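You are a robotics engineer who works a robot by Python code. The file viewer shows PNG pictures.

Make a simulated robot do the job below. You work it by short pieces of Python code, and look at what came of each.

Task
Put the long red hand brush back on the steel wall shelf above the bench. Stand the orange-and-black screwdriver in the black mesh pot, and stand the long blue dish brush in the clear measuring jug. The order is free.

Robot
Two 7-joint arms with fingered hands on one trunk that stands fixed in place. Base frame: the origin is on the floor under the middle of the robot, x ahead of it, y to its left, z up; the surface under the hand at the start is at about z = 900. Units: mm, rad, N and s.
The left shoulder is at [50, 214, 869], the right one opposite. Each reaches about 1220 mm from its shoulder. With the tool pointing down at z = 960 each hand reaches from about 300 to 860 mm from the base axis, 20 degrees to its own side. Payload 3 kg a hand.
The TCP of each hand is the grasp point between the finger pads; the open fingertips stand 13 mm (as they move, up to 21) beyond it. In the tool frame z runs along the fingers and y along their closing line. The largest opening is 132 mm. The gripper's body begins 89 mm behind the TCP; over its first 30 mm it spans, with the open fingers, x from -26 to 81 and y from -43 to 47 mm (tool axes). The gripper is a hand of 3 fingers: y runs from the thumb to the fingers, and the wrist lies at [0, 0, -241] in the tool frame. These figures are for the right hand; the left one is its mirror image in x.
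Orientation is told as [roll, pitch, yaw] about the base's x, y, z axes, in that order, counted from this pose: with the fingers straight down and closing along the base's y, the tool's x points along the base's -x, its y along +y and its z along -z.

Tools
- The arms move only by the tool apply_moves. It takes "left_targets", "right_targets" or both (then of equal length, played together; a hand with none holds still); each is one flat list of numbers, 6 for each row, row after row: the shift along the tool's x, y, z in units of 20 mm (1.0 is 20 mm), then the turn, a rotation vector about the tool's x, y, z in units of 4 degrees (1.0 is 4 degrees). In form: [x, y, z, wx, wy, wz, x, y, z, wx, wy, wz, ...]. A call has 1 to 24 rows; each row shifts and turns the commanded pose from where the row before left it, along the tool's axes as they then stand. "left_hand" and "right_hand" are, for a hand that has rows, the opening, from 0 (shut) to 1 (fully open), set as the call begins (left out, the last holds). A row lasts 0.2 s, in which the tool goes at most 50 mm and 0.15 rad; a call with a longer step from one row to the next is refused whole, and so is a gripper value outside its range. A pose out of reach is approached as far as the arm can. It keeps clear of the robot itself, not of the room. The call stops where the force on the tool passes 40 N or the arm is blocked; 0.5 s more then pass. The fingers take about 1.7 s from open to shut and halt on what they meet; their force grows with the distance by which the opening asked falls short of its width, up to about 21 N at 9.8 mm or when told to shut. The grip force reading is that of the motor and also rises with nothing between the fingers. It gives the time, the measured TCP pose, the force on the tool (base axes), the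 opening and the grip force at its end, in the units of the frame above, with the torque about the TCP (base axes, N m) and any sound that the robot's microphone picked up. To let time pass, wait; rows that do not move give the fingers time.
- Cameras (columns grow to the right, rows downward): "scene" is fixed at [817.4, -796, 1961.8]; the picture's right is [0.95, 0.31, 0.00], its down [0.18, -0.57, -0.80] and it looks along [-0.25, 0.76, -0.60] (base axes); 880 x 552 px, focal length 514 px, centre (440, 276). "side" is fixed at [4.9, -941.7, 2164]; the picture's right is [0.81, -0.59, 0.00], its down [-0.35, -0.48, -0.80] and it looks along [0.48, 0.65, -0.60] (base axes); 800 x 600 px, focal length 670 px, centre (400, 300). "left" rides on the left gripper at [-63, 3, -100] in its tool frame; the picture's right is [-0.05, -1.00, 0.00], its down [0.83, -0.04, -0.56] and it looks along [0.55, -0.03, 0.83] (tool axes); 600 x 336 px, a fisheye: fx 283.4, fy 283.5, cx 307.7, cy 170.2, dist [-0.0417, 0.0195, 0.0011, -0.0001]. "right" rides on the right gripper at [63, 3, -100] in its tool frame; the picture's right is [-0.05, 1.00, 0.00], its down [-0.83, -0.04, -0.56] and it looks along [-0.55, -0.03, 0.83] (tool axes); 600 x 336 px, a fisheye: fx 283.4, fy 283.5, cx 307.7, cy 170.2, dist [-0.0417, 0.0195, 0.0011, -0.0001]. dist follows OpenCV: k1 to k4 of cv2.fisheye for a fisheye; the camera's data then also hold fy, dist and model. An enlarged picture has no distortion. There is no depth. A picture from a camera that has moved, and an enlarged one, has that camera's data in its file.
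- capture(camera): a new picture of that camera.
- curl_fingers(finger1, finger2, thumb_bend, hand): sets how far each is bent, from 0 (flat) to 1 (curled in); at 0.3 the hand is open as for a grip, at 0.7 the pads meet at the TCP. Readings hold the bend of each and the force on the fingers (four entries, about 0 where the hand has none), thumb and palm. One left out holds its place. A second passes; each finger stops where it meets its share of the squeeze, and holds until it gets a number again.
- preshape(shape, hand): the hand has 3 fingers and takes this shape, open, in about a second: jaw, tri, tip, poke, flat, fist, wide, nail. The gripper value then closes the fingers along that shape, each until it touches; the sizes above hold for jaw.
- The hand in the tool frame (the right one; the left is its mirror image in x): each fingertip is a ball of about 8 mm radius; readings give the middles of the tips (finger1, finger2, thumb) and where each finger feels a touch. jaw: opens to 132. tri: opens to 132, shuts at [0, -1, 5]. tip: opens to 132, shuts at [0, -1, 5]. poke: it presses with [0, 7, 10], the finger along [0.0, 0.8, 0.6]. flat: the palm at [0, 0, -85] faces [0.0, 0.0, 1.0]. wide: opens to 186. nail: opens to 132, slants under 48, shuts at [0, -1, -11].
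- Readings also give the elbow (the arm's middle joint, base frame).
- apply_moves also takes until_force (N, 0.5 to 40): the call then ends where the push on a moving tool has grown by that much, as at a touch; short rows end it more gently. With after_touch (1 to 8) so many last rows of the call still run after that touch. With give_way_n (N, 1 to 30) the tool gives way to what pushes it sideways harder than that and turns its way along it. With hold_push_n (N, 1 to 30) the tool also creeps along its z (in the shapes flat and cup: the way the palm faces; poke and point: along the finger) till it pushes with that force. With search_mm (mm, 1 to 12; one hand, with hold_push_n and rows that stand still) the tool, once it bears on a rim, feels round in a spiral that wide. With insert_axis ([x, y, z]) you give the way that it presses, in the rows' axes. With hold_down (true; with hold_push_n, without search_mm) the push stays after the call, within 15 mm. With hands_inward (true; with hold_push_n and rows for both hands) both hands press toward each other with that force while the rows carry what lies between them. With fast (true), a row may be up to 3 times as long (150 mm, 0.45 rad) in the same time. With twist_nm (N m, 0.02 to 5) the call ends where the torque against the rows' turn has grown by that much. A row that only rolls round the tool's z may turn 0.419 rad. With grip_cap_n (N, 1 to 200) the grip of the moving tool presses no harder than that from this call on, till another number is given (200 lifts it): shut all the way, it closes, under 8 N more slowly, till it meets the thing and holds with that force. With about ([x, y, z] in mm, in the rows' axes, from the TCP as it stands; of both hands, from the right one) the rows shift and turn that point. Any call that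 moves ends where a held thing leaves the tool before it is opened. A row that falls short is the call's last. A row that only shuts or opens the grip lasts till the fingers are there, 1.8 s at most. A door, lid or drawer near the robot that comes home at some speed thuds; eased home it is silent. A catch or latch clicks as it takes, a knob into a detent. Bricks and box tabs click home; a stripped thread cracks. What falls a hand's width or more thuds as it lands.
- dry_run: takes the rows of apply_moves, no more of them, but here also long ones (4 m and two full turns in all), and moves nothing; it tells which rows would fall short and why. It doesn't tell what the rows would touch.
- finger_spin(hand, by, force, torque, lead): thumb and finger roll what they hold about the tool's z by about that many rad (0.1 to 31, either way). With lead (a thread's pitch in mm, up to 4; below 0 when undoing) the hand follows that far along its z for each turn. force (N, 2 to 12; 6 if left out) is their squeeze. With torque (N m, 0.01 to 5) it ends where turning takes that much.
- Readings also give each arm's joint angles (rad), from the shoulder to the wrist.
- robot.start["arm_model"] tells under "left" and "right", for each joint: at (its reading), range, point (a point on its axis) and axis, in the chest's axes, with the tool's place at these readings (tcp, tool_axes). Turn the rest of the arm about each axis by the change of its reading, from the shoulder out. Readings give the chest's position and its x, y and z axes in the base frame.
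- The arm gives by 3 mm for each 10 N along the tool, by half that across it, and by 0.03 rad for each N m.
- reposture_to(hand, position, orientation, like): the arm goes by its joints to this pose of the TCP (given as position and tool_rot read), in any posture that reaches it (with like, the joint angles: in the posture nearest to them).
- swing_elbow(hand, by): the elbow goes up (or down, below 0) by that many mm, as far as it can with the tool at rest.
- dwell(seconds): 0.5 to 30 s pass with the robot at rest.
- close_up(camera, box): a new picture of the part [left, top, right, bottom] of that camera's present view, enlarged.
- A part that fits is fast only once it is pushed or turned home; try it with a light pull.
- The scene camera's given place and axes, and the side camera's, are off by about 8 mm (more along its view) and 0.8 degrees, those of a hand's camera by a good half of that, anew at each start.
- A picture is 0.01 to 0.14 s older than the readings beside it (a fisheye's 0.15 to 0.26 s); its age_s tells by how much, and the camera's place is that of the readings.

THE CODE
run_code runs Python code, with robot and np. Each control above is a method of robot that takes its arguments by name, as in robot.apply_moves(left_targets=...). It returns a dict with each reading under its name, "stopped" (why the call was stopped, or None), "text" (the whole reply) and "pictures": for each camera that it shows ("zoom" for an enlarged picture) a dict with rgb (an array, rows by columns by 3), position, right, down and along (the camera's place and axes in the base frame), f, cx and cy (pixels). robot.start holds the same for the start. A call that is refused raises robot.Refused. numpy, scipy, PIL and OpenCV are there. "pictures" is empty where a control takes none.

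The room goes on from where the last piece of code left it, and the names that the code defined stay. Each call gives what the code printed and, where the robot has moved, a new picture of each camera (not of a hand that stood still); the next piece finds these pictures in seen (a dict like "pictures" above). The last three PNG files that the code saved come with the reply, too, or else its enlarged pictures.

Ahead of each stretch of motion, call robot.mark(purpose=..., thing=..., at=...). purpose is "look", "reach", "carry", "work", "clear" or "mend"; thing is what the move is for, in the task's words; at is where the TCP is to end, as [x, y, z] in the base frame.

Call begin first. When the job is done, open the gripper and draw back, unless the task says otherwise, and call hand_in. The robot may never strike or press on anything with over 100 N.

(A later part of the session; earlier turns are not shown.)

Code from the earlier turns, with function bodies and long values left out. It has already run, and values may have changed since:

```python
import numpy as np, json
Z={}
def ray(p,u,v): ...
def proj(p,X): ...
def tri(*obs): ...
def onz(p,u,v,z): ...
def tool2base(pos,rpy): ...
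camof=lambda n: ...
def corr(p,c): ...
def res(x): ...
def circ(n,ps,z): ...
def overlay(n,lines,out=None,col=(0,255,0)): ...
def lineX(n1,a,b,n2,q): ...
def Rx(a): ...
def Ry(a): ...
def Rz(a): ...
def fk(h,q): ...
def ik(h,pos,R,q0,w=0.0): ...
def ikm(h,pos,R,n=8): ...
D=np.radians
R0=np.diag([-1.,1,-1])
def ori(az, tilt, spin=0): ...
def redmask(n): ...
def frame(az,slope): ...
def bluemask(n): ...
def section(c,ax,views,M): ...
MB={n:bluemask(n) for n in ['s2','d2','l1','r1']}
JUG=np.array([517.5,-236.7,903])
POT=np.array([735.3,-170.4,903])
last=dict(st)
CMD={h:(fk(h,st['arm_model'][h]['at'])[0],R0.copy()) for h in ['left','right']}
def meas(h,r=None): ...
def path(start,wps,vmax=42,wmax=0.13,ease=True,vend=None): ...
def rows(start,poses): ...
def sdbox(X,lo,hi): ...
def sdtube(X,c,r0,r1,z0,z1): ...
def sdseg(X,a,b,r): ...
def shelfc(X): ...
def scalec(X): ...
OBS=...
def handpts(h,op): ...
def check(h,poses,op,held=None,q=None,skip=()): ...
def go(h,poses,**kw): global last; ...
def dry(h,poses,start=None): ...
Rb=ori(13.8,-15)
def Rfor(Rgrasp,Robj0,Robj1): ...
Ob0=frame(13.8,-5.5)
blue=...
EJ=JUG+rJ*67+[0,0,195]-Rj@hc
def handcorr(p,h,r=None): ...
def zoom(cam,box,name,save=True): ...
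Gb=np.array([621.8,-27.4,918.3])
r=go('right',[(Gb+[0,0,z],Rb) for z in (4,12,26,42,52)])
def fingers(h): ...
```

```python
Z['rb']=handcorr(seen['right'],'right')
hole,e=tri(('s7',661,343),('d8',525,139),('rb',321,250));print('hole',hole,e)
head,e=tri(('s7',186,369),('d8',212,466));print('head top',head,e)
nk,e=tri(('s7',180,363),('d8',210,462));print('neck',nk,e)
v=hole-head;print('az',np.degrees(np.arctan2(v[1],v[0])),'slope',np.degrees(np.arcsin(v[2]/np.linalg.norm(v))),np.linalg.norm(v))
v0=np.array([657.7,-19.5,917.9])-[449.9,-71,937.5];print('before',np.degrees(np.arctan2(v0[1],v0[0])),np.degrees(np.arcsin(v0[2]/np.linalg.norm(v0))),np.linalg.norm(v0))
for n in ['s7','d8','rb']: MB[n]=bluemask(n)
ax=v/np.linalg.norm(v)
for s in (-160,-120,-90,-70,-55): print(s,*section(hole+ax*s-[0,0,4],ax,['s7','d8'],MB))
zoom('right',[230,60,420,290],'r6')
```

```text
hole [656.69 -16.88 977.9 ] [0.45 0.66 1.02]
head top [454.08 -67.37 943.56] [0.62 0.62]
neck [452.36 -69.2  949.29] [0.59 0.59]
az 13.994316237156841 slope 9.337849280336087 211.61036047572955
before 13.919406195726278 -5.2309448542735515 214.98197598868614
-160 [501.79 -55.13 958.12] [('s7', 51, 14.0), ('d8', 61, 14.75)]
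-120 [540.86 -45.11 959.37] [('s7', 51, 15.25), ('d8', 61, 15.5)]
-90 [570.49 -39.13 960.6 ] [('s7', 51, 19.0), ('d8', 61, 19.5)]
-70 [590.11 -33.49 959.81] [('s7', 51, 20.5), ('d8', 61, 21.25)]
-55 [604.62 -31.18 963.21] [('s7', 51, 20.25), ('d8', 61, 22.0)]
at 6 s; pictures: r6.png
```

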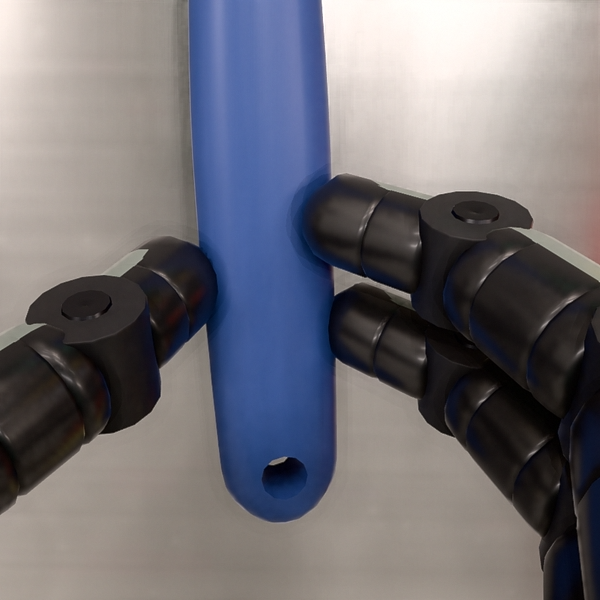

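```python
pm,Rm_=meas('right')
hole0=np.array([657.7,-19.5,917.9]);Ob0n=frame(14.0,9.05)
def xf(X): return hole+(np.atleast_2d(X)-hole0)@(Ob0n@Ob0.T).T
heldB=np.c_[(xf(blue[:,:3])-pm)@Rm_,blue[:,3]]
footT=(xf([428,-76.5,900])[0]-pm)@Rm_; print('foot now',pm+Rm_@footT,footT)
Rb1=CMD['right'][1]
def bp(foot,az,sl):
    R=Rfor(Rb1,Ob0n,frame(az,sl));return (np.array(foot,float)-R@footT,R)
f0=CMD['right'][0]+Rb1@footT
W=[bp(f0+[14,0,8],15,25),bp(f0+[38,0,16],17,45),bp(f0+[62,0,45],20,60)]
for w in W: print(w[0])
P2=path(CMD['right'],W,vmax=36,wmax=0.12)
q=check('right',P2,21,heldB);print(dry('right',P2))
```

```text
foot now [438.92 -71.76 901.12] [165.34  -0.09 114.72]
[ 609.88  -30.92 1027.73]
[ 584.49  -40.06 1084.53]
[ 562.57  -50.46 1137.22]
10 rows; ik err 0.0 q [-0.25 -0.03 -0.05  0.49  0.23  0.22 -1.78] {('hand', 'bench'): (60, 0), ('held', 'bench'): (5, 0)}
every row is in reach
right fingertips at the last pose, as now bent (base frame): [[550.0, -38.0, 1127.0], [568.0, -27.0, 1140.0], [570.0, -65.0, 1134.0]]
at 6 s; pictures: scene, side
```

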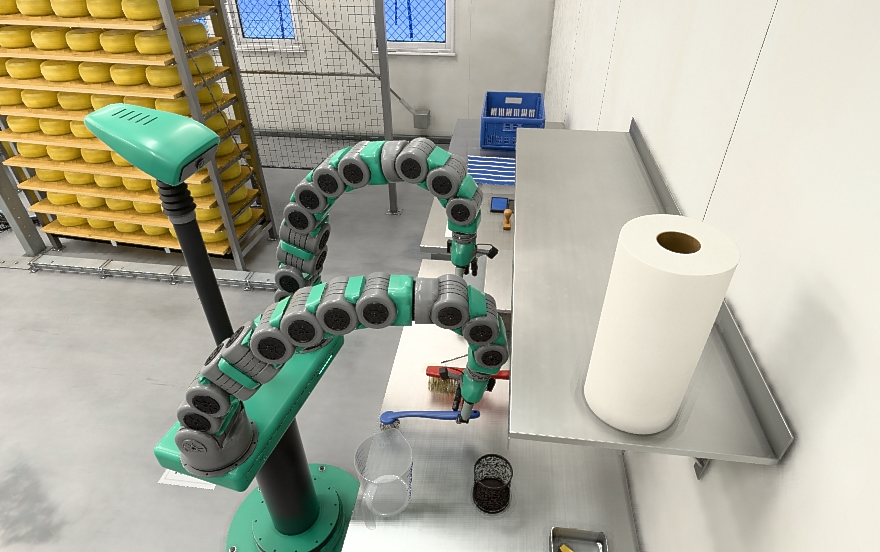

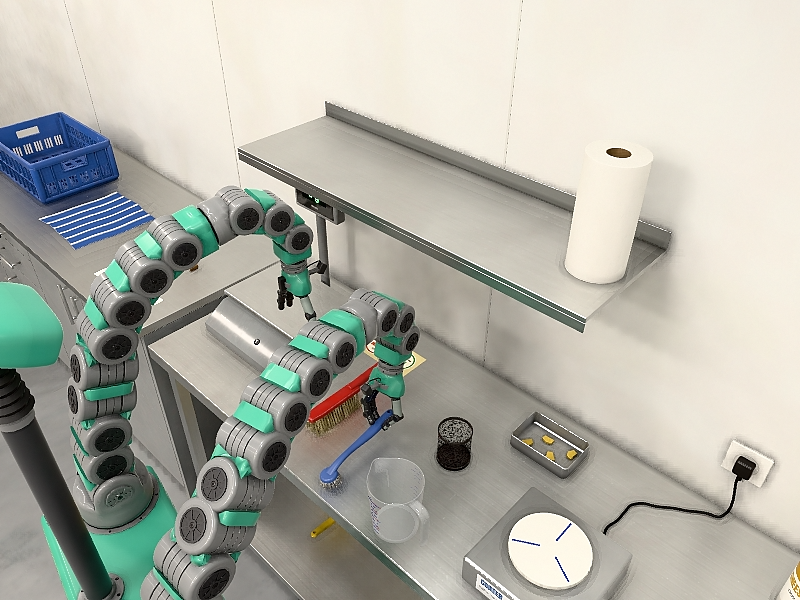

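```python
r=go('right',P2);fingers('right')
pm,Rm_=meas('right')
zoom('scene',[370,330,500,450],'s7',False);zoom('side',[290,350,430,490],'d8',False)
hp=[[pm+Rm_@x] for x in heldB[:,:3]]
overlay('s7',hp);overlay('d8',hp)
```

```text
t 8.9 stopped None pos [ 562.   -50.7 1137.3] err [-0.57 -0.24  0.08] [ 0.08 -0.    0.06] F [-0.4, 0.1, -1.0] T [0.01, 0.02, -0.04] w 20.1 gf 20.1 q [-0.274, -0.026, -0.01, 0.489, 0.106, 0.215, -1.7]
{'right_bend': [0.66, 0.63, 0.65], 'right_finger forces': [7.5, 10.7, 0.0, 0.1, 18.0, 0.0], 'right_fingertips': [[11.4, 15.8, 4.0], [-11.6, 20.3, 3.8], [0.5, -16.0, 2.4]], 'right_touch': [[11.1, 12.5, 10.7], [-11.1, 13.8, 3.6], [0.8, -10.2, 3.2]]} []
at 9 s; pictures: scene, right, side, s7_o.png, d8_o.png
```

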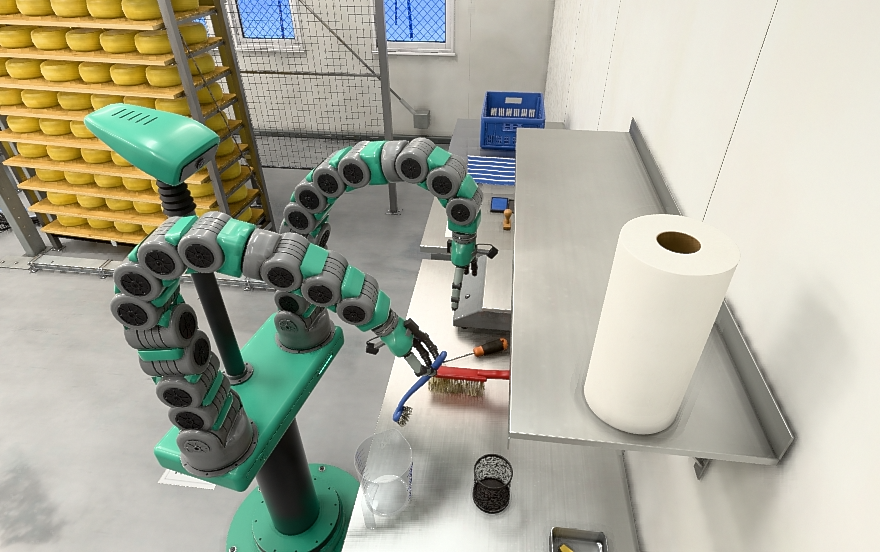

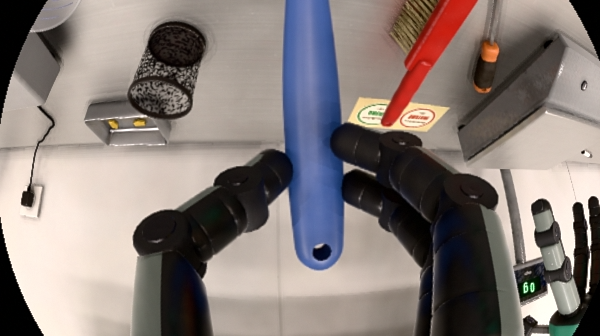

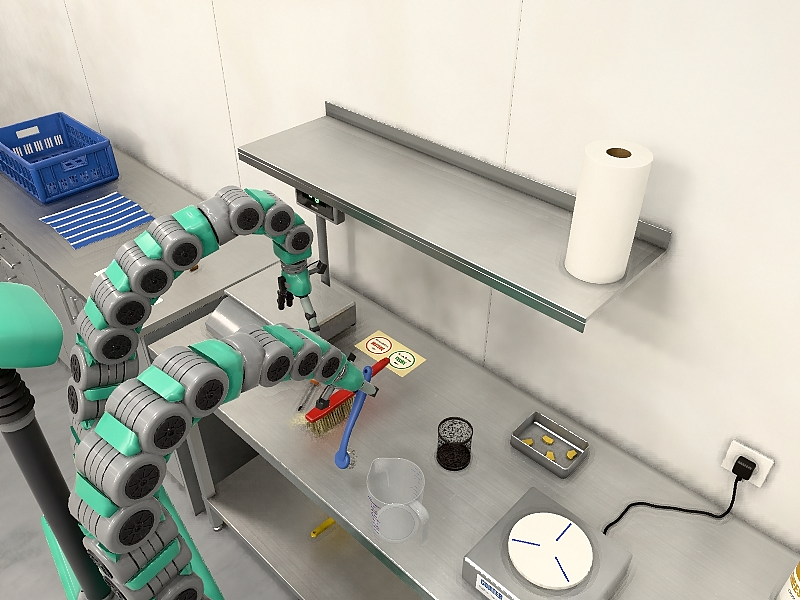

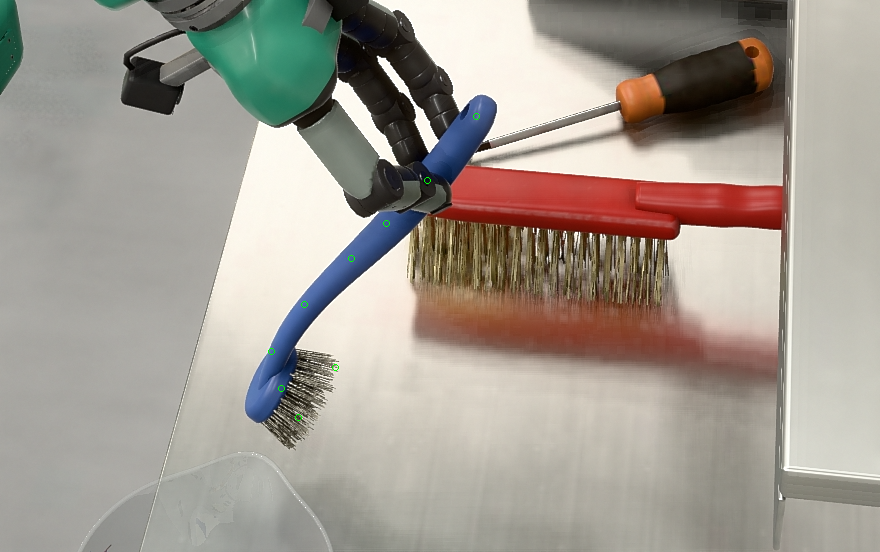

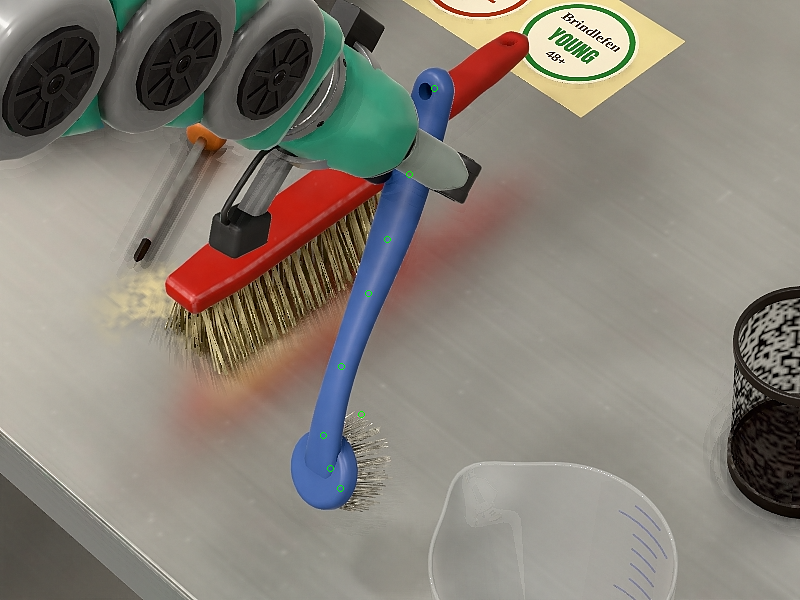

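```python
print('model foot',pm+Rm_@footT, proj('s7',pm+Rm_@footT),proj('d8',pm+Rm_@footT))
print('hole',*tri(('s7',468,111),('d8',426,91)))
print('neck',*tri(('s7',257,389),('d8',320,474)))
print('front edge',*tri(('s7',258,422),('d8',330,510)))
print('bristle low',*tri(('s7',292,447),('d8',360,510)))
print('bristle high',*tri(('s7',336,358),('d8',376,418)))
print('red end',*tri(('d8',523,38),('d6',640,110)) if 0 else '', onz('d8',524,38,972),onz('d8',509,45,979))
Z['rc']=handcorr(seen['right'],'right')
print('red end',*tri(('d8',524,39),('rc',386,124)))
```

```text
model foot [499.36 -72.7  947.33] [304.38 424.84] [344.55 493.16]
hole [ 579.19  -40.31 1169.61] [0.55 0.55]
neck [479.92 -83.91 985.31] [1.6 1.6]
front edge [480.82 -89.09 963.19] [0.17 0.17]
bristle low [498.89 -89.   949.89] [0.3 0.3]
bristle high [ 518.11  -73.91 1001.98] [4.85 4.85]
red end [770.05 143.09 972.  ] [754.35 136.85 979.  ]
red end [770.95 146.24 970.36] [1.81 1.81]
at 9 s; pictures: none, as the robot has not moved
```

```python
for n in ['s7','d8']: MB[n]=bluemask(n)
h1=np.array([579.2,-40.3,1169.6]);n1=np.array([479.9,-83.9,985.3]);ax=(h1-n1)/np.linalg.norm(h1-n1)
S=[]
for s in (-75,-100,-130,-160):
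    c,w=section(h1+ax*s+[6,2,-3],ax,['s7','d8'],MB);S.append(c);print(s,c,w)
HB=np.array([[583,-39,1168,10],[*S[0],11],[*S[1],9],[*S[2],8],[*S[3],7],[482,-85,981,21],[506,-81,974,24],[499,-86,951,2]])
heldB=np.c_[(HB[:,:3]-pm)@Rm_,HB[:,3]];footT=(np.array([499,-86,949.])-pm)@Rm_
Rb2=CMD['right'][1];Ob2=frame(23.5,59.5)
azJ=28;rJ=Rz(D(azJ))[:,0];Rj=Rfor(Rb2,Ob2,frame(azJ,65))
for rf in (8,12,16,20):
    EJ=JUG+rJ*rf-Rj@footT
    X=EJ+heldB[:,:3]@Rj.T
    Xi=np.array([X[i]+(X[i+1]-X[i])*t for i in range(4) for t in np.linspace(0,1,12)]);ri=np.interp(np.arange(48),[0,11,23,35,47],heldB[:5,3])
    print(rf,EJ,'gap to rim',(OBS['jug'](Xi)-ri).min(),'lateral',(X-JUG)@np.cross([0,0,1],rJ))
```

```text
-75 [ 552.12  -49.78 1100.12] [('s7', 32, 11.25), ('d8', 65, 21.5)]
-100 [ 534.66  -59.61 1082.84] [('s7', 32, 15.0), ('d8', 65, 19.0)]
-130 [ 517.63  -65.15 1058.52] [('s7', 32, 13.0), ('d8', 65, 15.75)]
-160 [ 501.73  -70.64 1033.58] [('s7', 32, 11.0), ('d8', 65, 14.75)]
8 [ 568.41 -201.23 1097.28] gap to rim -1.5649628694006683 lateral [ 9.79 12.16 10.11 11.8  13.1   7.75  1.82  0.  ]
12 [ 571.94 -199.35 1097.28] gap to rim -4.204567455694373 lateral [ 9.79 12.16 10.11 11.8  13.1   7.75  1.82  0.  ]
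16 [ 575.48 -197.47 1097.28] gap to rim -6.783230343462147 lateral [ 9.79 12.16 10.11 11.8  13.1   7.75  1.82  0.  ]
20 [ 579.01 -195.59 1097.28] gap to rim -8.662142025970597 lateral [ 9.79 12.16 10.11 11.8  13.1   7.75  1.82  0.  ]
at 9 s; pictures: none, as the robot has not moved
```

```python
lJ=np.cross([0,0,1],rJ)
EJ=JUG+rJ*3-lJ*7-Rj@footT;print(EJ)
Rmid=Rfor(Rb2,Ob2,frame(25,63))
P3=path(CMD['right'],[([564,-62,1215],Rmid),([566,-118,1278],Rj),(EJ+[0,12,182],Rj),(EJ+[0,0,120],Rj),(EJ+[0,0,15],Rj)],vmax=36)
q=check('right',P3,21,heldB)
for p,R in P3:
    X=p+heldB[:,:3]@R.T;print(p,(OBS['jug'](X)-heldB[:,3]).min().round(0))
t=dry('right',P3);print(t)
if 'every row is in reach' in t:
    robot.mark(purpose='carry',thing='long blue dish brush',at=[float(x) for x in EJ])
    r=go('right',P3);fingers('right')
    zoom('scene',[345,410,455,525],'s8');zoom('side',[345,415,465,550],'d9')
```

```text
[ 567.28 -209.76 1097.28]
14 rows; ik err 0.0 q [ 0.12 -0.04  0.23  0.53 -0.09  0.18 -2.14] {('held', 'bench'): (18, 13), ('held', 'jug'): (15, 13), ('hand', 'jug'): (40, 13)}
[ 562.79  -50.93 1152.25] 76.0
[ 563.36  -55.07 1185.4 ] 60.0
[ 564.07  -62.88 1217.89] 50.0
[ 564.8   -78.25 1247.45] 44.0
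[ 565.56 -101.22 1271.51] 43.0
[ 566.32 -133.19 1278.44] 36.0
[ 566.89 -166.61 1279.  ] 40.0
[ 567.28 -199.66 1278.14] 52.0
[ 567.28 -207.7  1245.93] 33.0
[ 567.28 -209.76 1212.58] 23.0
[ 567.28 -209.76 1179.15] 20.0
[ 567.28 -209.76 1145.71] 18.0
[ 567.28 -209.76 1122.31] 16.0
[ 567.28 -209.76 1112.28] 15.0
every row is in reach
right fingertips at the last pose, as now bent (base frame): [[555.0, -198.0, 1101.0], [570.0, -187.0, 1117.0], [576.0, -224.0, 1110.0]]
t 12.1 stopped None pos [ 568.1 -211.1 1111.8] err [ 0.82 -1.34 -0.48] [-0.12  0.09  0.04] F [0.1, 0.7, -0.4] T [-0.01, 0.01, 0.0] w 18.8 gf 21.1 q [0.103, -0.038, 0.26, 0.527, -0.213, 0.18, -2.054]
{'right_bend': [0.65, 0.63, 0.66], 'right_finger forces': [8.0, 10.7, 0.0, 0.1, 18.5, 0.0], 'right_fingertips': [[11.4, 15.8, 4.0], [-11.6, 20.3, 3.8], [0.1, -16.0, 3.5]], 'right_touch': [[9.9, 14.1, 12.3], [-10.7, 13.9, 3.8], [-0.6, -10.2, 4.2]]} []
at 12 s; pictures: scene, right, side, s8.png, d9.png
```

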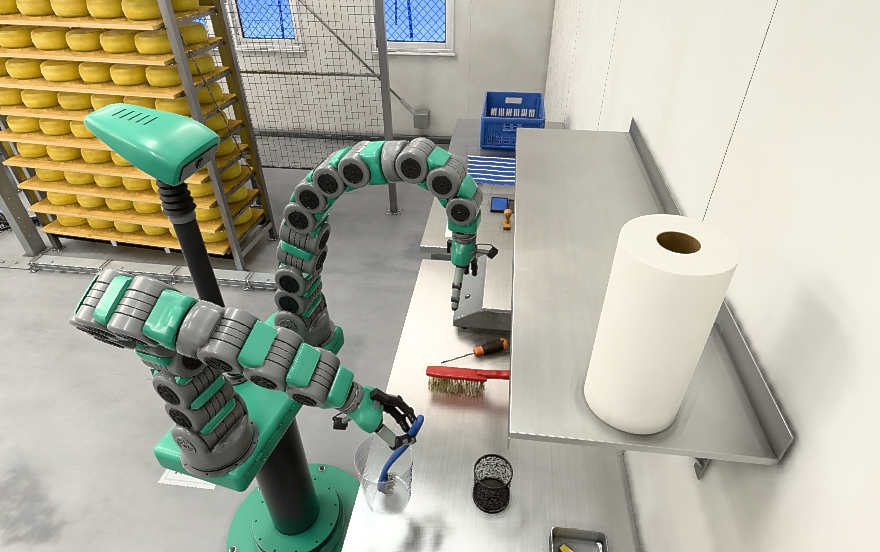

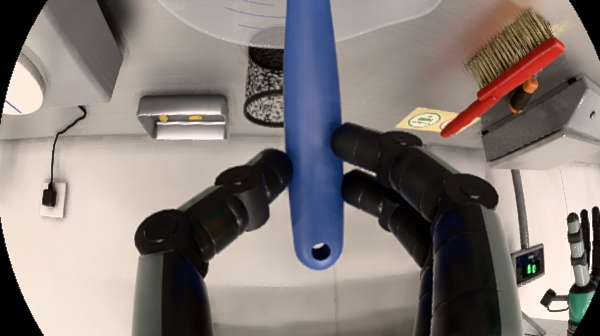

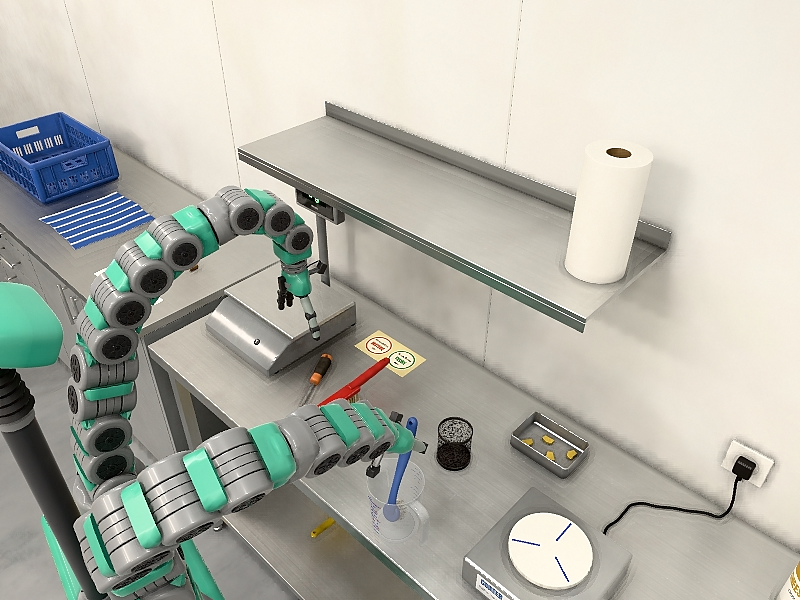

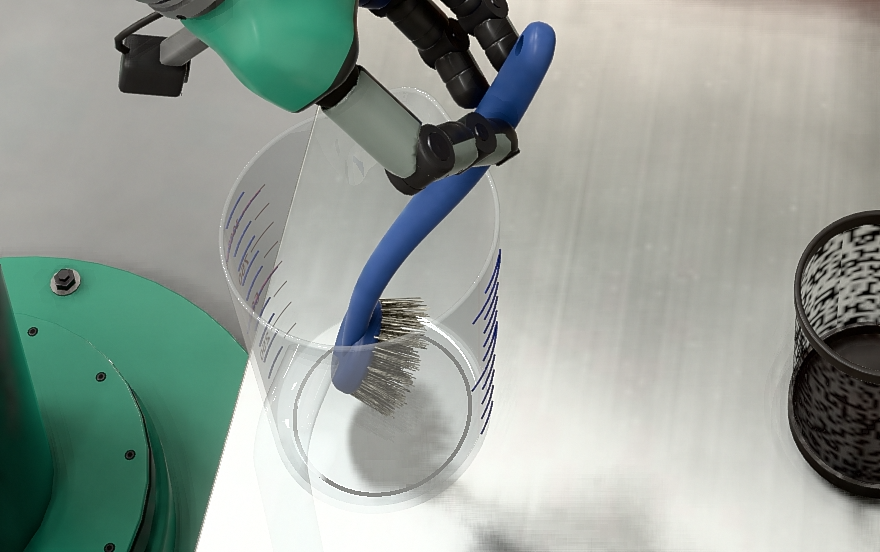

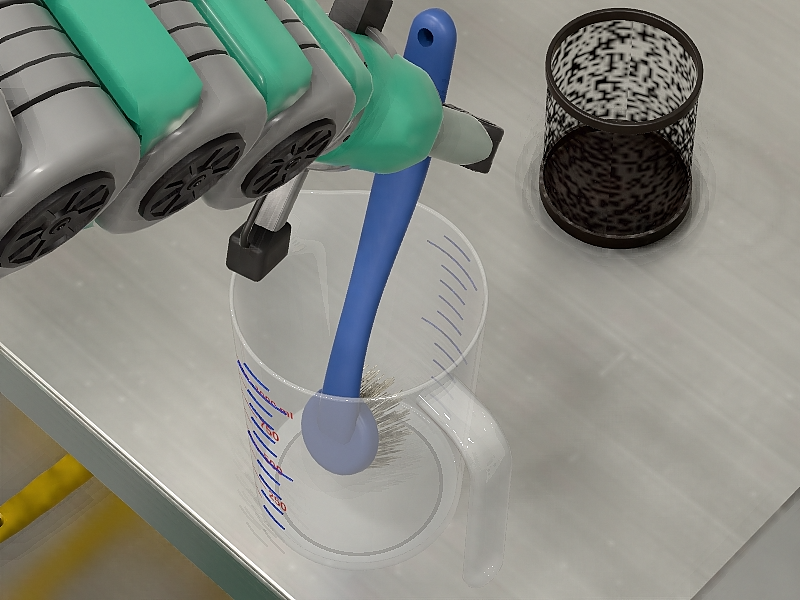

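```python
print('bristle low',*tri(('s8',388,414),('d9',378,472)),'front edge',*tri(('s8',346,394),('d9',345,474)))
for n in ['s8','d9']: MB[n]=bluemask(n)
pm,Rm_=meas('right');X=pm+heldB[:,:3]@Rm_.T
ax=X[1]-X[3];ax/=np.linalg.norm(ax)
for i in (2,3):
    c,w=section(X[i],ax,['s8','d9'],MB);print(X[i],c,w,np.hypot(*(c-JUG)[:2]))
p0=CMD['right'][0]
r=go('right',[(p0-[0,0,z],Rj) for z in (4,8,11,14,16,18,20,22)],until_force=1.5);fingers('right')
zoom('scene',[345,410,455,525],'s8');zoom('side',[345,415,465,550],'d9')
```

```text
bristle low [ 523.61 -243.39  913.89] [0.4 0.4] front edge [ 504.81 -244.06  925.87] [1.66 1.66]
[ 546.18 -219.8  1054.91] [ 547.03 -215.72 1052.88] [('s8', 42, 14.25), ('d9', 74, 19.75)] 36.226814921253364
[ 531.73 -225.61 1029.04] [ 531.95 -222.24 1027.68] [('s8', 42, 13.5), ('d9', 74, 15.75)] 20.436903097802936
t 13.5 stopped stopped in row 4 (right hand): the force on the tool changed by as much as was asked; the commanded pose now lies on the row's line, as far along as the tool got pos [ 567.6 -210.4 1101.9] err [ 0.32 -0.64 11.62] [-0.16  0.07  0.  ] F [1.1, -0.5, 0.0] T [0.02, -0.01, 0.0] w 18.8 gf 20.6 q [0.112, -0.037, 0.262, 0.534, -0.22, 0.171, -2.056]
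{'right_bend': [0.65, 0.63, 0.66], 'right_finger forces': [8.0, 10.7, 0.1, 0.1, 18.6, 0.0], 'right_fingertips': [[11.4, 15.8, 4.0], [-11.6, 20.3, 3.8], [0.1, -16.0, 3.5]], 'right_touch': [[10.2, 14.4, 11.9], [-11.0, 13.7, 4.4], [-0.3, -10.2, 5.1]]} []
at 13 s; pictures: scene, right, side, s8.png, d9.png
```

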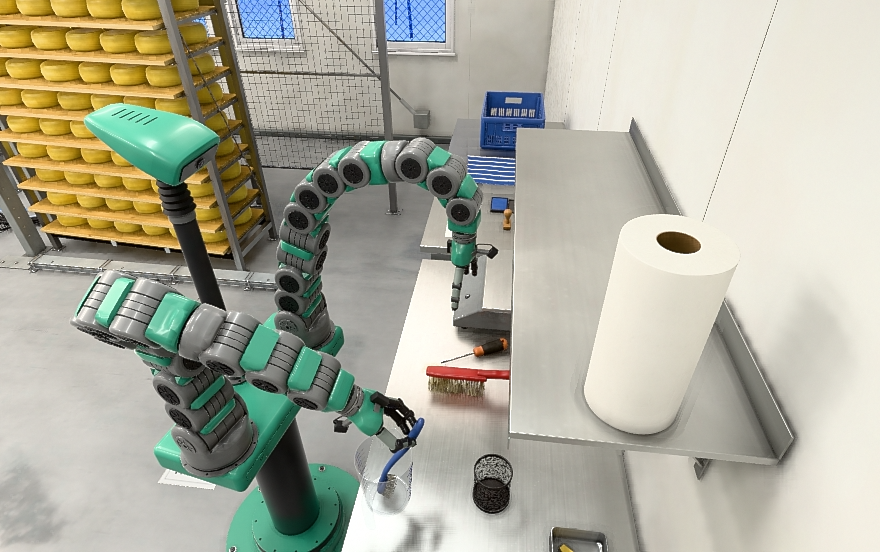

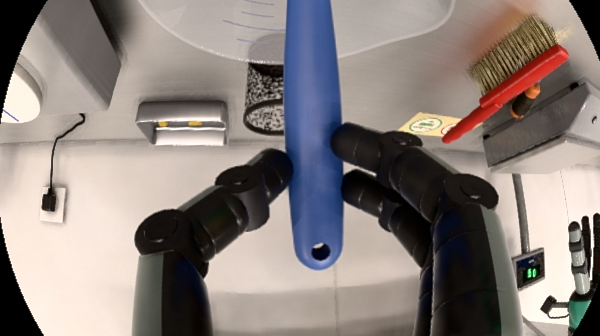

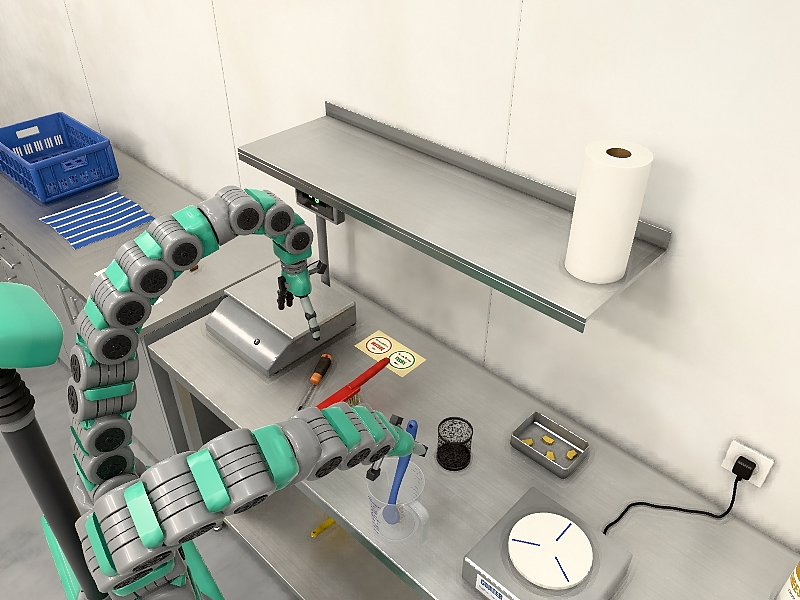

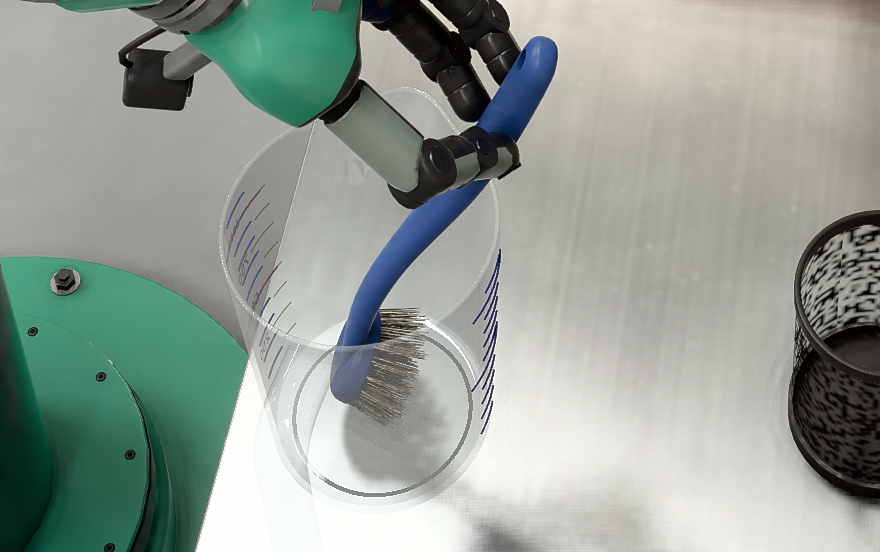

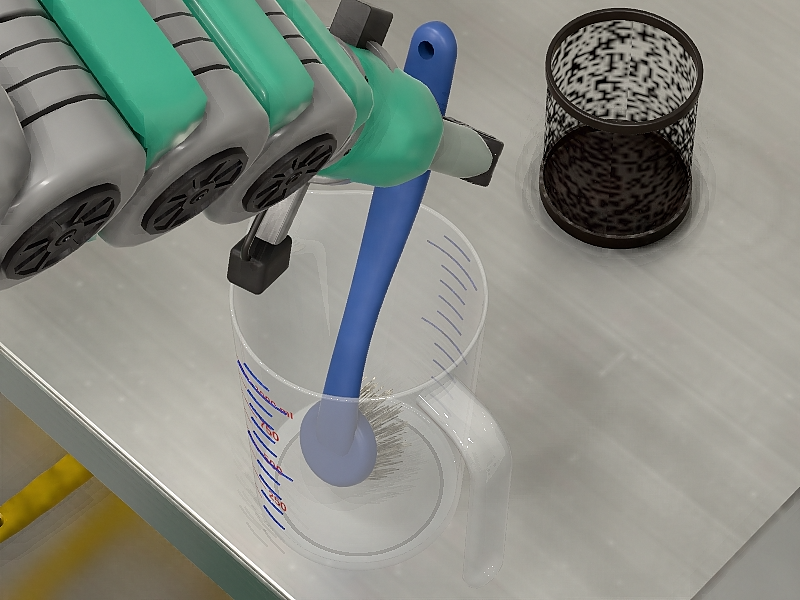

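```python
p0,Rj0=CMD['right']
Rpark=ori(15,38)
park=np.array([470,-320,1225.])
P4=path(CMD['right'],[(p0-Rj0[:,2]*60,Rj0),(park,Rpark)],vmax=36)
q=check('right',P4,60);t=dry('right',P4);print(t)
robot.mark(purpose='clear',thing='long blue dish brush',at=[float(x) for x in park])
r=go('right',[CMD['right']],right_hand=0.45);fingers('right')
if 'every row is in reach' in t and max(r['right_finger forces'])<1.0:
    r=go('right',P4)
zoom('scene',[345,410,455,525],'s8');zoom('side',[345,415,465,550],'d9')
```

```text
8 rows; ik err 0.0 q [ 0.28 -0.1   0.26  0.46 -0.2   0.35 -2.05] {('hand', 'jug'): (40, 0)}
every row is in reach
right fingertips at the last pose, as now bent (base frame): [[459.0, -306.0, 1215.0], [476.0, -297.0, 1230.0], [477.0, -335.0, 1222.0]]
t 14.9 stopped None pos [ 567.6 -210.4 1101.9] err [0. 0. 0.] [0. 0. 0.] F [-0.5, 0.5, -0.3] T [0.02, 0.02, 0.01] w 59.1 gf 0.0 q [0.112, -0.037, 0.262, 0.534, -0.22, 0.171, -2.056]
{'right_bend': [0.52, 0.52, 0.52], 'right_finger forces': [0.0, 0.0, 0.1, 0.0, 0.0, 0.0], 'right_fingertips': [[12.1, 37.5, 4.7], [-11.6, 38.9, 5.2], [0.6, -38.6, 4.2]]} []
t 16.8 stopped None pos [ 468.8 -319.9 1225.5] err [-1.2  0.1  0.5] [ 0.2  -0.05  0.1 ] F [0.0, 0.5, 0.0] T [0.0, -0.01, -0.02] w 58.9 gf 0.0 q [0.267, -0.106, 0.271, 0.459, -0.234, 0.349, -2.028]
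at 17 s; pictures: scene, right, side, s8.png, d9.png
```

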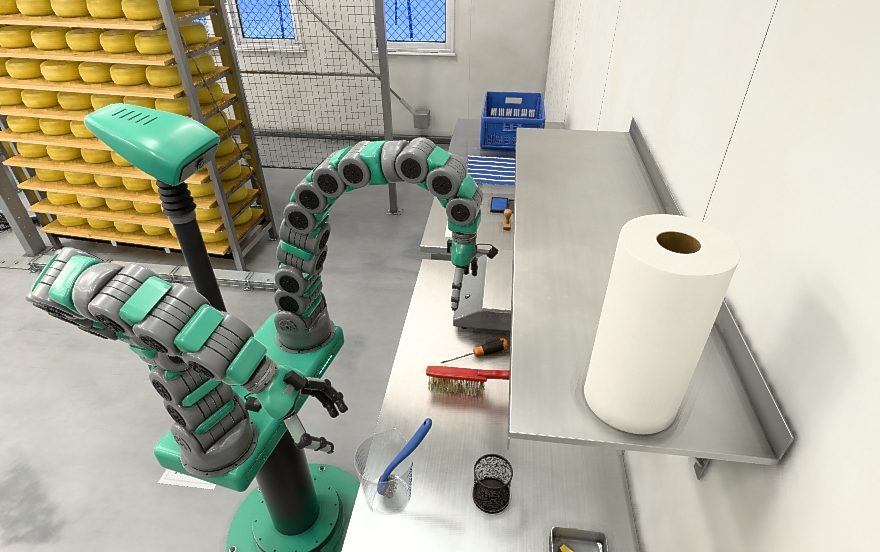

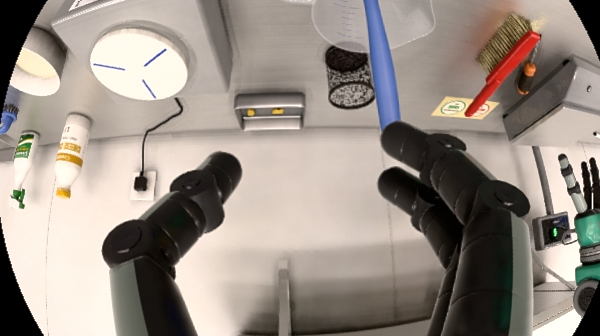

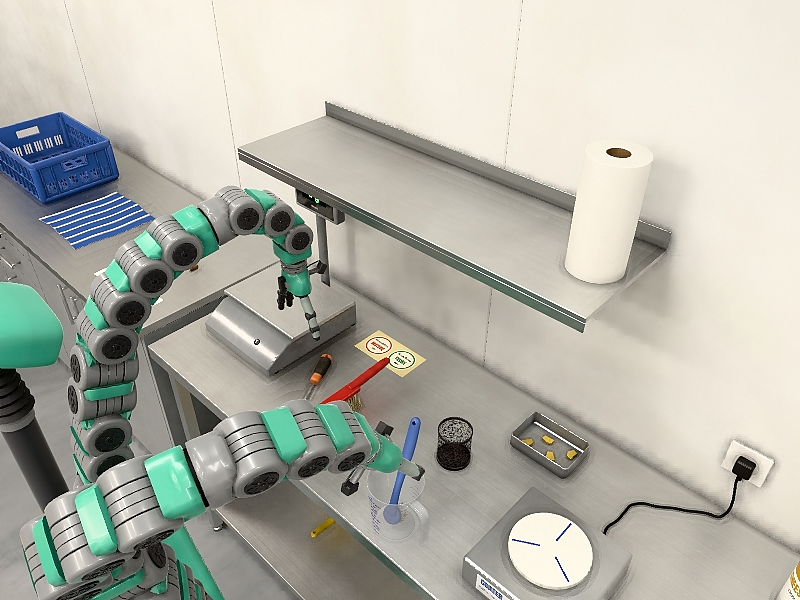

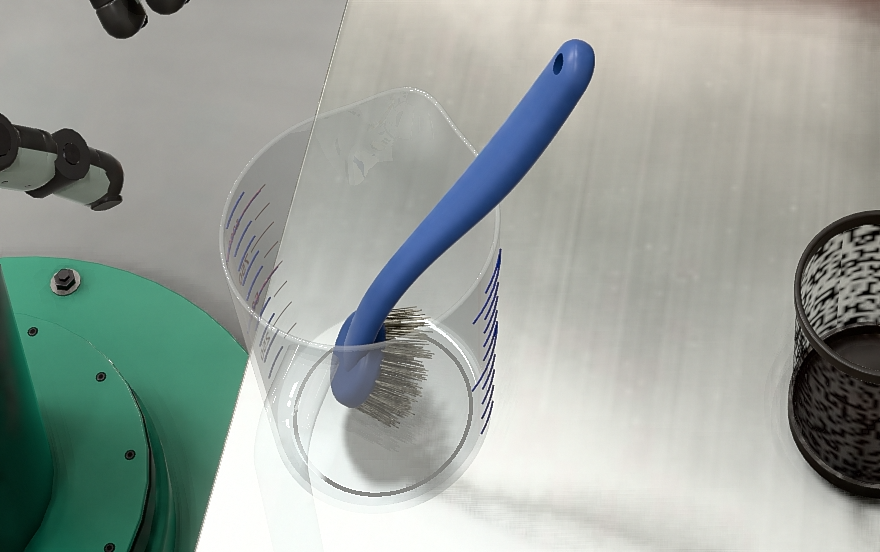

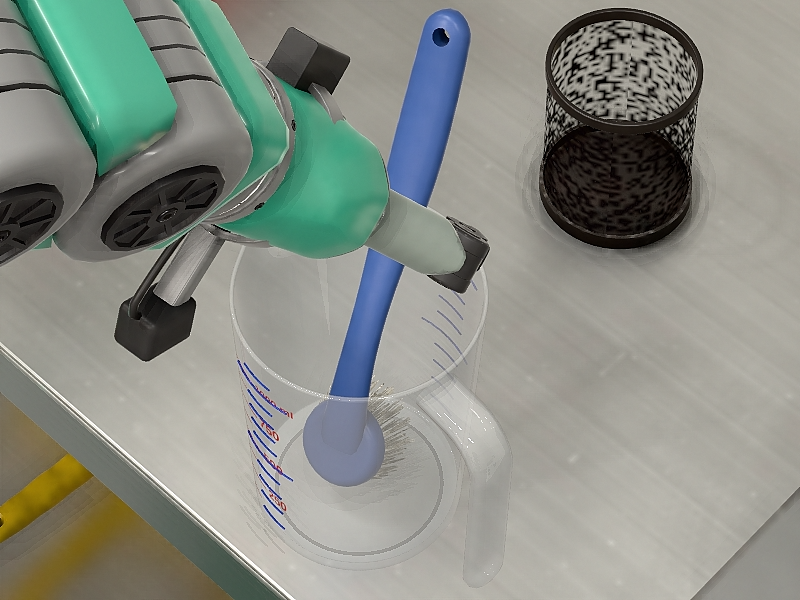

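```python
btop=tri(('s8',559,64),('d9',440,36))[0];print('blue top',btop)
pa=np.array([638.9,-26.7,976.5]);Ra=tool2base(None,[-0.001,0.257,0.236])
for nm,a,b in [('thumb1',(135,237),(452,357)),('thumb2',(207,180),(405,405)),('fing1',(492,192),(212,233)),('fing2',(422,141),(219,321))]:
    X,e=tri(('ra',*a),('d7',*b));print(nm,(X-pa)@Ra,e)
zoom('side',[280,335,360,415],'d10');zoom('scene',[430,325,520,380],'s9')
def darkor(n):
    a=Z[n]['rgb'].astype(int);return (a.max(-1)<62)|((a[...,0]>1.5*a[...,1])&(a[...,1]>1.3*a[...,2]))
print('tip',*tri(('l2',511,540),('s1',277,237),('d1',93,405)))
```

```text
blue top [ 593.73 -194.26 1131.85]
thumb1 [ 11.81 -53.61 -49.19] [1.27 1.27]
thumb2 [ 10.33 -37.92 -18.37] [1.06 1.06]
fing1 [ 18.55  52.8  -43.47] [0.43 0.43]
fing2 [ 18.03  41.9  -10.46] [0.85 0.85]
tip [508.95 175.76 907.32] [1.38 0.79 0.79]
at 17 s; pictures: d10.png, s9.png
```

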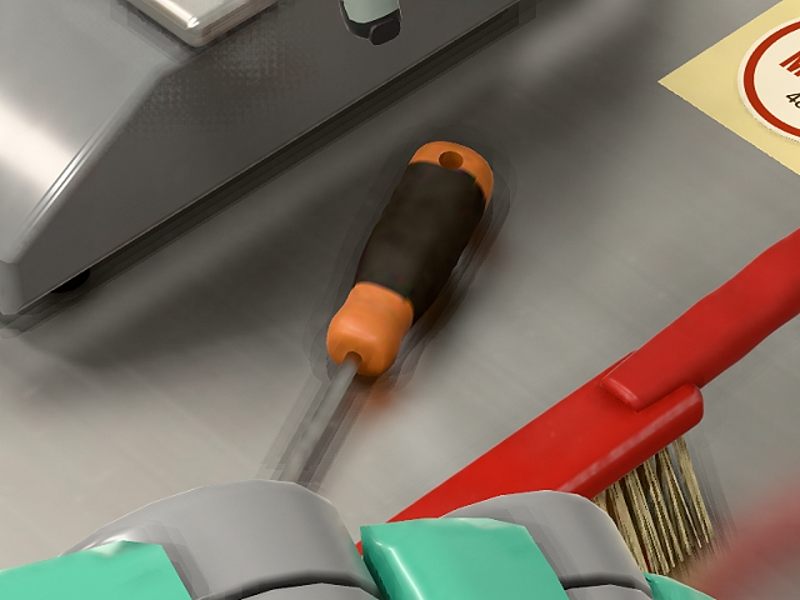

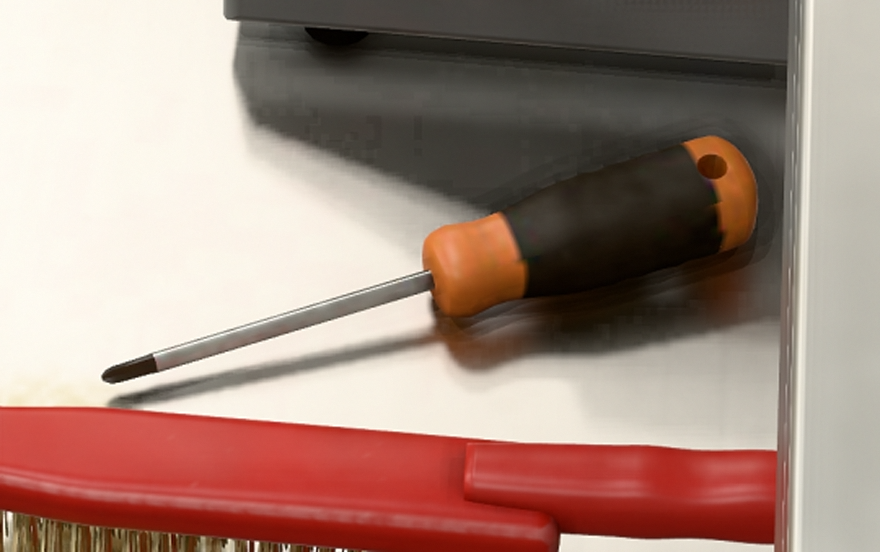

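```python
def handpts(h,op):
    sg=1 if h=='right' else -1;o=op/2+8;k1=53+(op-40)*0.28;k2=42+(op-40)*0.42
    L=[(12,o,5,8),(-12,o,5,8),(0,-o,4,9),(12,k2,-11,10),(-12,k2,-11,10),(0,-k2+3,-18,12),(12,k1,-44,12),(-12,k1,-44,12),(0,-k1,-49,15),(12,k1-10,-70,12),(-12,k1-10,-70,12),(0,-k1+10,-75,14),(0,20,-110,30),(0,-20,-110,30),(0,0,-150,42),(63*sg,3,-103,20),(-38*sg,0,-140,18)]
    return np.array(L,float)
OBS['blue']=lambda X:sdseg(X,[520,-230,1000],btop+[4,2,6],12)
OBS['scale']=lambda X:np.minimum(sdbox(scalec(X),[75,-4,900],[380,300,1002]),sdbox(scalec(X),[0,0,900],[90,300,975]))
tipS=np.array([509,175.8,907.3])
print(tri(('d10',352,360),('s9',430,279),('l2',287,168)),tri(('d10',451,160),('s9',712,166),('l4',456,36)))
MS={n:darkor(n) for n in ['d10','s9','l4']}
Os0=frame(37.0,2.6)
for s in (115,140,155,170,185): print(s,*section(tipS+Os0[:,0]*s,Os0[:,0],MS.keys(),MS))
```

```text
(array([590.85, 237.09, 912.19]), array([0.72, 0.58, 0.61])) (array([663.71, 288.61, 931.76]), array([0.25, 0.65, 0.76]))
115 [601.31 244.1  913.85] [('d10', 66, 25.75), ('s9', 48, 49.75), ('l4', 85, 26.25)]
140 [622.09 258.15 913.25] [('d10', 66, 42.25), ('s9', 48, 47.0), ('l4', 85, 31.75)]
155 [634.02 266.94 917.45] [('d10', 66, 48.5), ('s9', 48, 49.75), ('l4', 85, 35.5)]
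170 [645.87 276.11 918.24] [('d10', 66, 48.75), ('s9', 48, 49.75), ('l4', 85, 36.0)]
185 [658.15 284.83 917.26] [('d10', 66, 49.25), ('s9', 48, 46.0), ('l4', 85, 37.5)]
at 17 s; pictures: none, as the robot has not moved
```

```python
Os0=frame(36.3,3.0);cS=tipS+Os0[:,0]*155;print(cS)
Rs=Os0@Rx(D(6))@R0   # leaning 6 deg away from the scale
print('tool z',Rs[:,2])
Gs=cS-Rs[:,2]*2.5
preS=Gs-Rs[:,2]*62+Os0[:,1]*-3
P5=path(CMD['left'],[([598,232,1075],ori(24,2)@Rx(D(-3))),(preS,Rs)])
q=check('left',P5,50);print(dry('left',P5))
q=check('left',path((preS,Rs),[(Gs,Rs)],vmax=8),50,q=q)
sd=np.array([[*(tipS+Os0[:,0]*s),r] for s,r in [(2,2),(25,3),(50,3),(75,3),(95,3),(110,13),(125,12.5),(145,16),(165,17),(192,15)]])
heldS=np.c_[(sd[:,:3]-Gs)@Rs,sd[:,3]];tipT=(tipS-Gs)@Rs
azP=-38;rP=Rz(D(azP))[:,0]
def sp(tip,az,sl,Rg=Rs):
    R=Rfor(Rg,Os0,frame(az,sl));return (np.array(tip,float)-R@tipT,R)
W=[(Gs-Rs[:,2]*50,Rs),([635,205,1075],Rfor(Rs,Os0,frame(24,20))),([690,20,1165],Rfor(Rs,Os0,frame(-12,50))),sp(POT+rP*-6+[0,0,125],azP,61)]
P6=path((Gs,Rs),W);q=check('left',P6,34,heldS,q)
P7=path(W[-1],[sp(POT+rP*-29,azP,60)],vmax=10);q=check('left',P7,34,heldS,q);print(P7[-1][0])
```

```text
[633.75 267.44 915.41]
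tool z [-0.02  0.12 -0.99]
8 rows; ik err 0.0 q [ 0.13  0.18 -0.1   0.32  0.06  0.44  2.17] {('arm', 'shelf'): (56, 1), ('hand', 'scale'): (31, 7), ('hand', 'bench'): (63, 7), ('hand', 'red'): (69, 7)}
every row is in reach
left fingertips at the last pose, as now bent (base frame): [[602.0, 325.0, 983.0], [583.0, 310.0, 982.0], [681.0, 198.0, 968.0]]
10 rows; ik err 0.0 q [ 0.14  0.2  -0.11  0.35  0.07  0.38  2.16] {('hand', 'bench'): (1, 9), ('hand', 'scale'): (15, 9), ('hand', 'red'): (52, 9)}
19 rows; ik err 0.0 q [-0.57  0.18  0.05  0.32 -0.07  0.08  1.51] {('hand', 'bench'): (21, 0), ('hand', 'scale'): (20, 0), ('hand', 'red'): (59, 0), ('held', 'bench'): (17, 0), ('held', 'scale'): (44, 0), ('held', 'red'): (44, 1), ('held', 'pot'): (30, 16)}
15 rows; ik err 0.0 q [-0.54  0.2   0.03  0.4  -0.07 -0.04  1.52] {('held', 'pot'): (-2, 13), ('arm', 'blue'): (30, 12), ('hand', 'blue'): (34, 11), ('held', 'bench'): (3, 14), ('hand', 'pot'): (21, 14)}
[ 771.66 -199.14 1038.48]
at 17 s; pictures: scene, side
```

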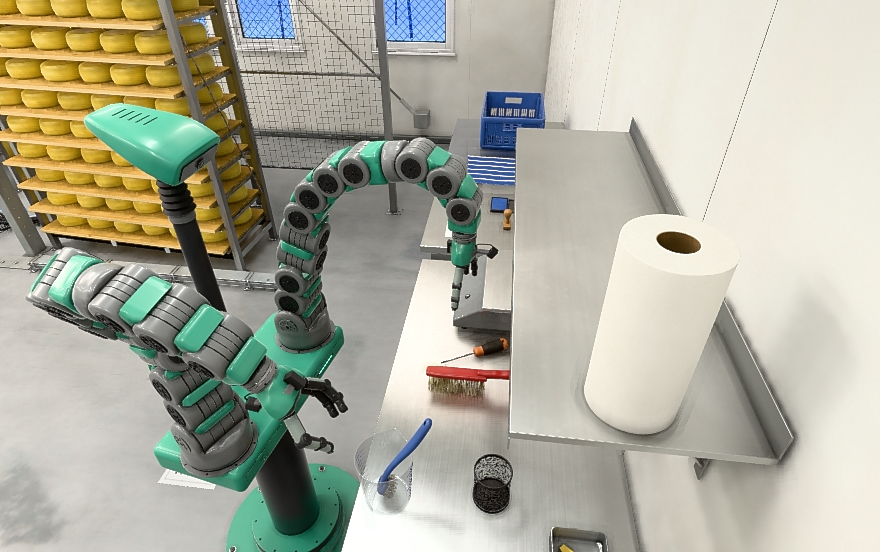

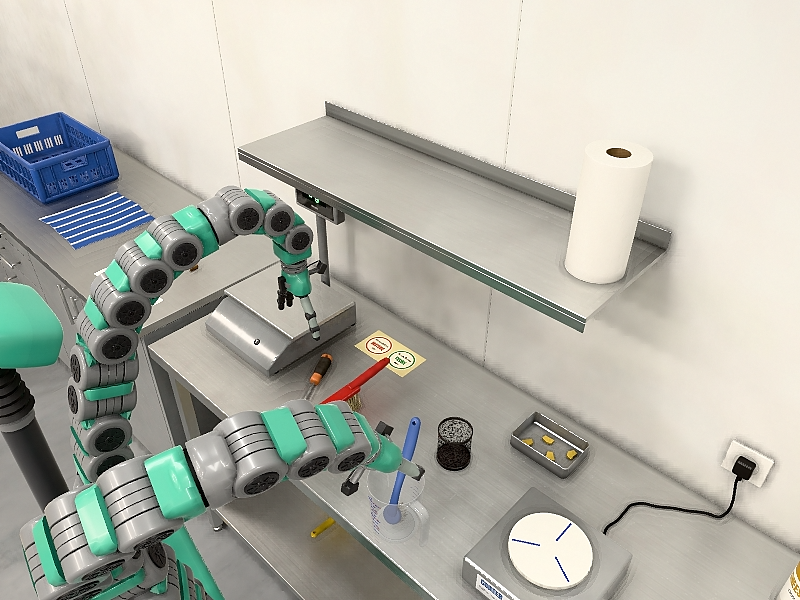

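```python
Rs=Os0@Rx(D(4))@R0
Gs=cS-Rs[:,2]*2.3
preS=Gs-Rs[:,2]*60+Os0[:,1]*-3
P5=path(CMD['left'],[([598,230,1078],ori(24,2)@Rx(D(-2))),(preS,Rs)],vmax=38)
robot.mark(purpose='reach',thing='orange-and-black screwdriver',at=[float(x) for x in Gs])
r=go('left',P5,left_hand=0.385);fingers('left')
zoom('left',[200,20,420,250],'l6',False)
zoom('scene',[425,300,525,385],'s9')
pm,Rm_=meas('left')
overlay('l6',[[tipS,tipS+Os0[:,0]*207]]+[[tipS+Os0[:,0]*s+Os0[:,1]*-w,tipS+Os0[:,0]*s+Os0[:,1]*w] for s,w in[(102,12),(143,16),(155,17),(167,17)]]+[[pm+Rm_@t] for t in last['left_fingertips']])
```

```text
t 18.9 stopped None pos [637.  258.3 975. ] err [ 1.52 -1.29 -2.48] [ 0.11 -0.04 -0.31] F [0.6, -0.3, 1.0] T [-0.01, 0.0, 0.02] w 47.1 gf 0.0 q [0.169, 0.178, -0.119, 0.325, 0.12, 0.431, 2.124]
{'left_bend': [0.56, 0.56, 0.55], 'left_finger forces': [0.1, 0.0, 0.0, 0.1, 0.0, 0.1], 'left_fingertips': [[-11.8, 31.1, 4.5], [12.0, 31.0, 5.0], [-0.1, -33.7, 4.5]]} []
at 19 s; pictures: scene, left, side, s9.png, l6_o.png
```

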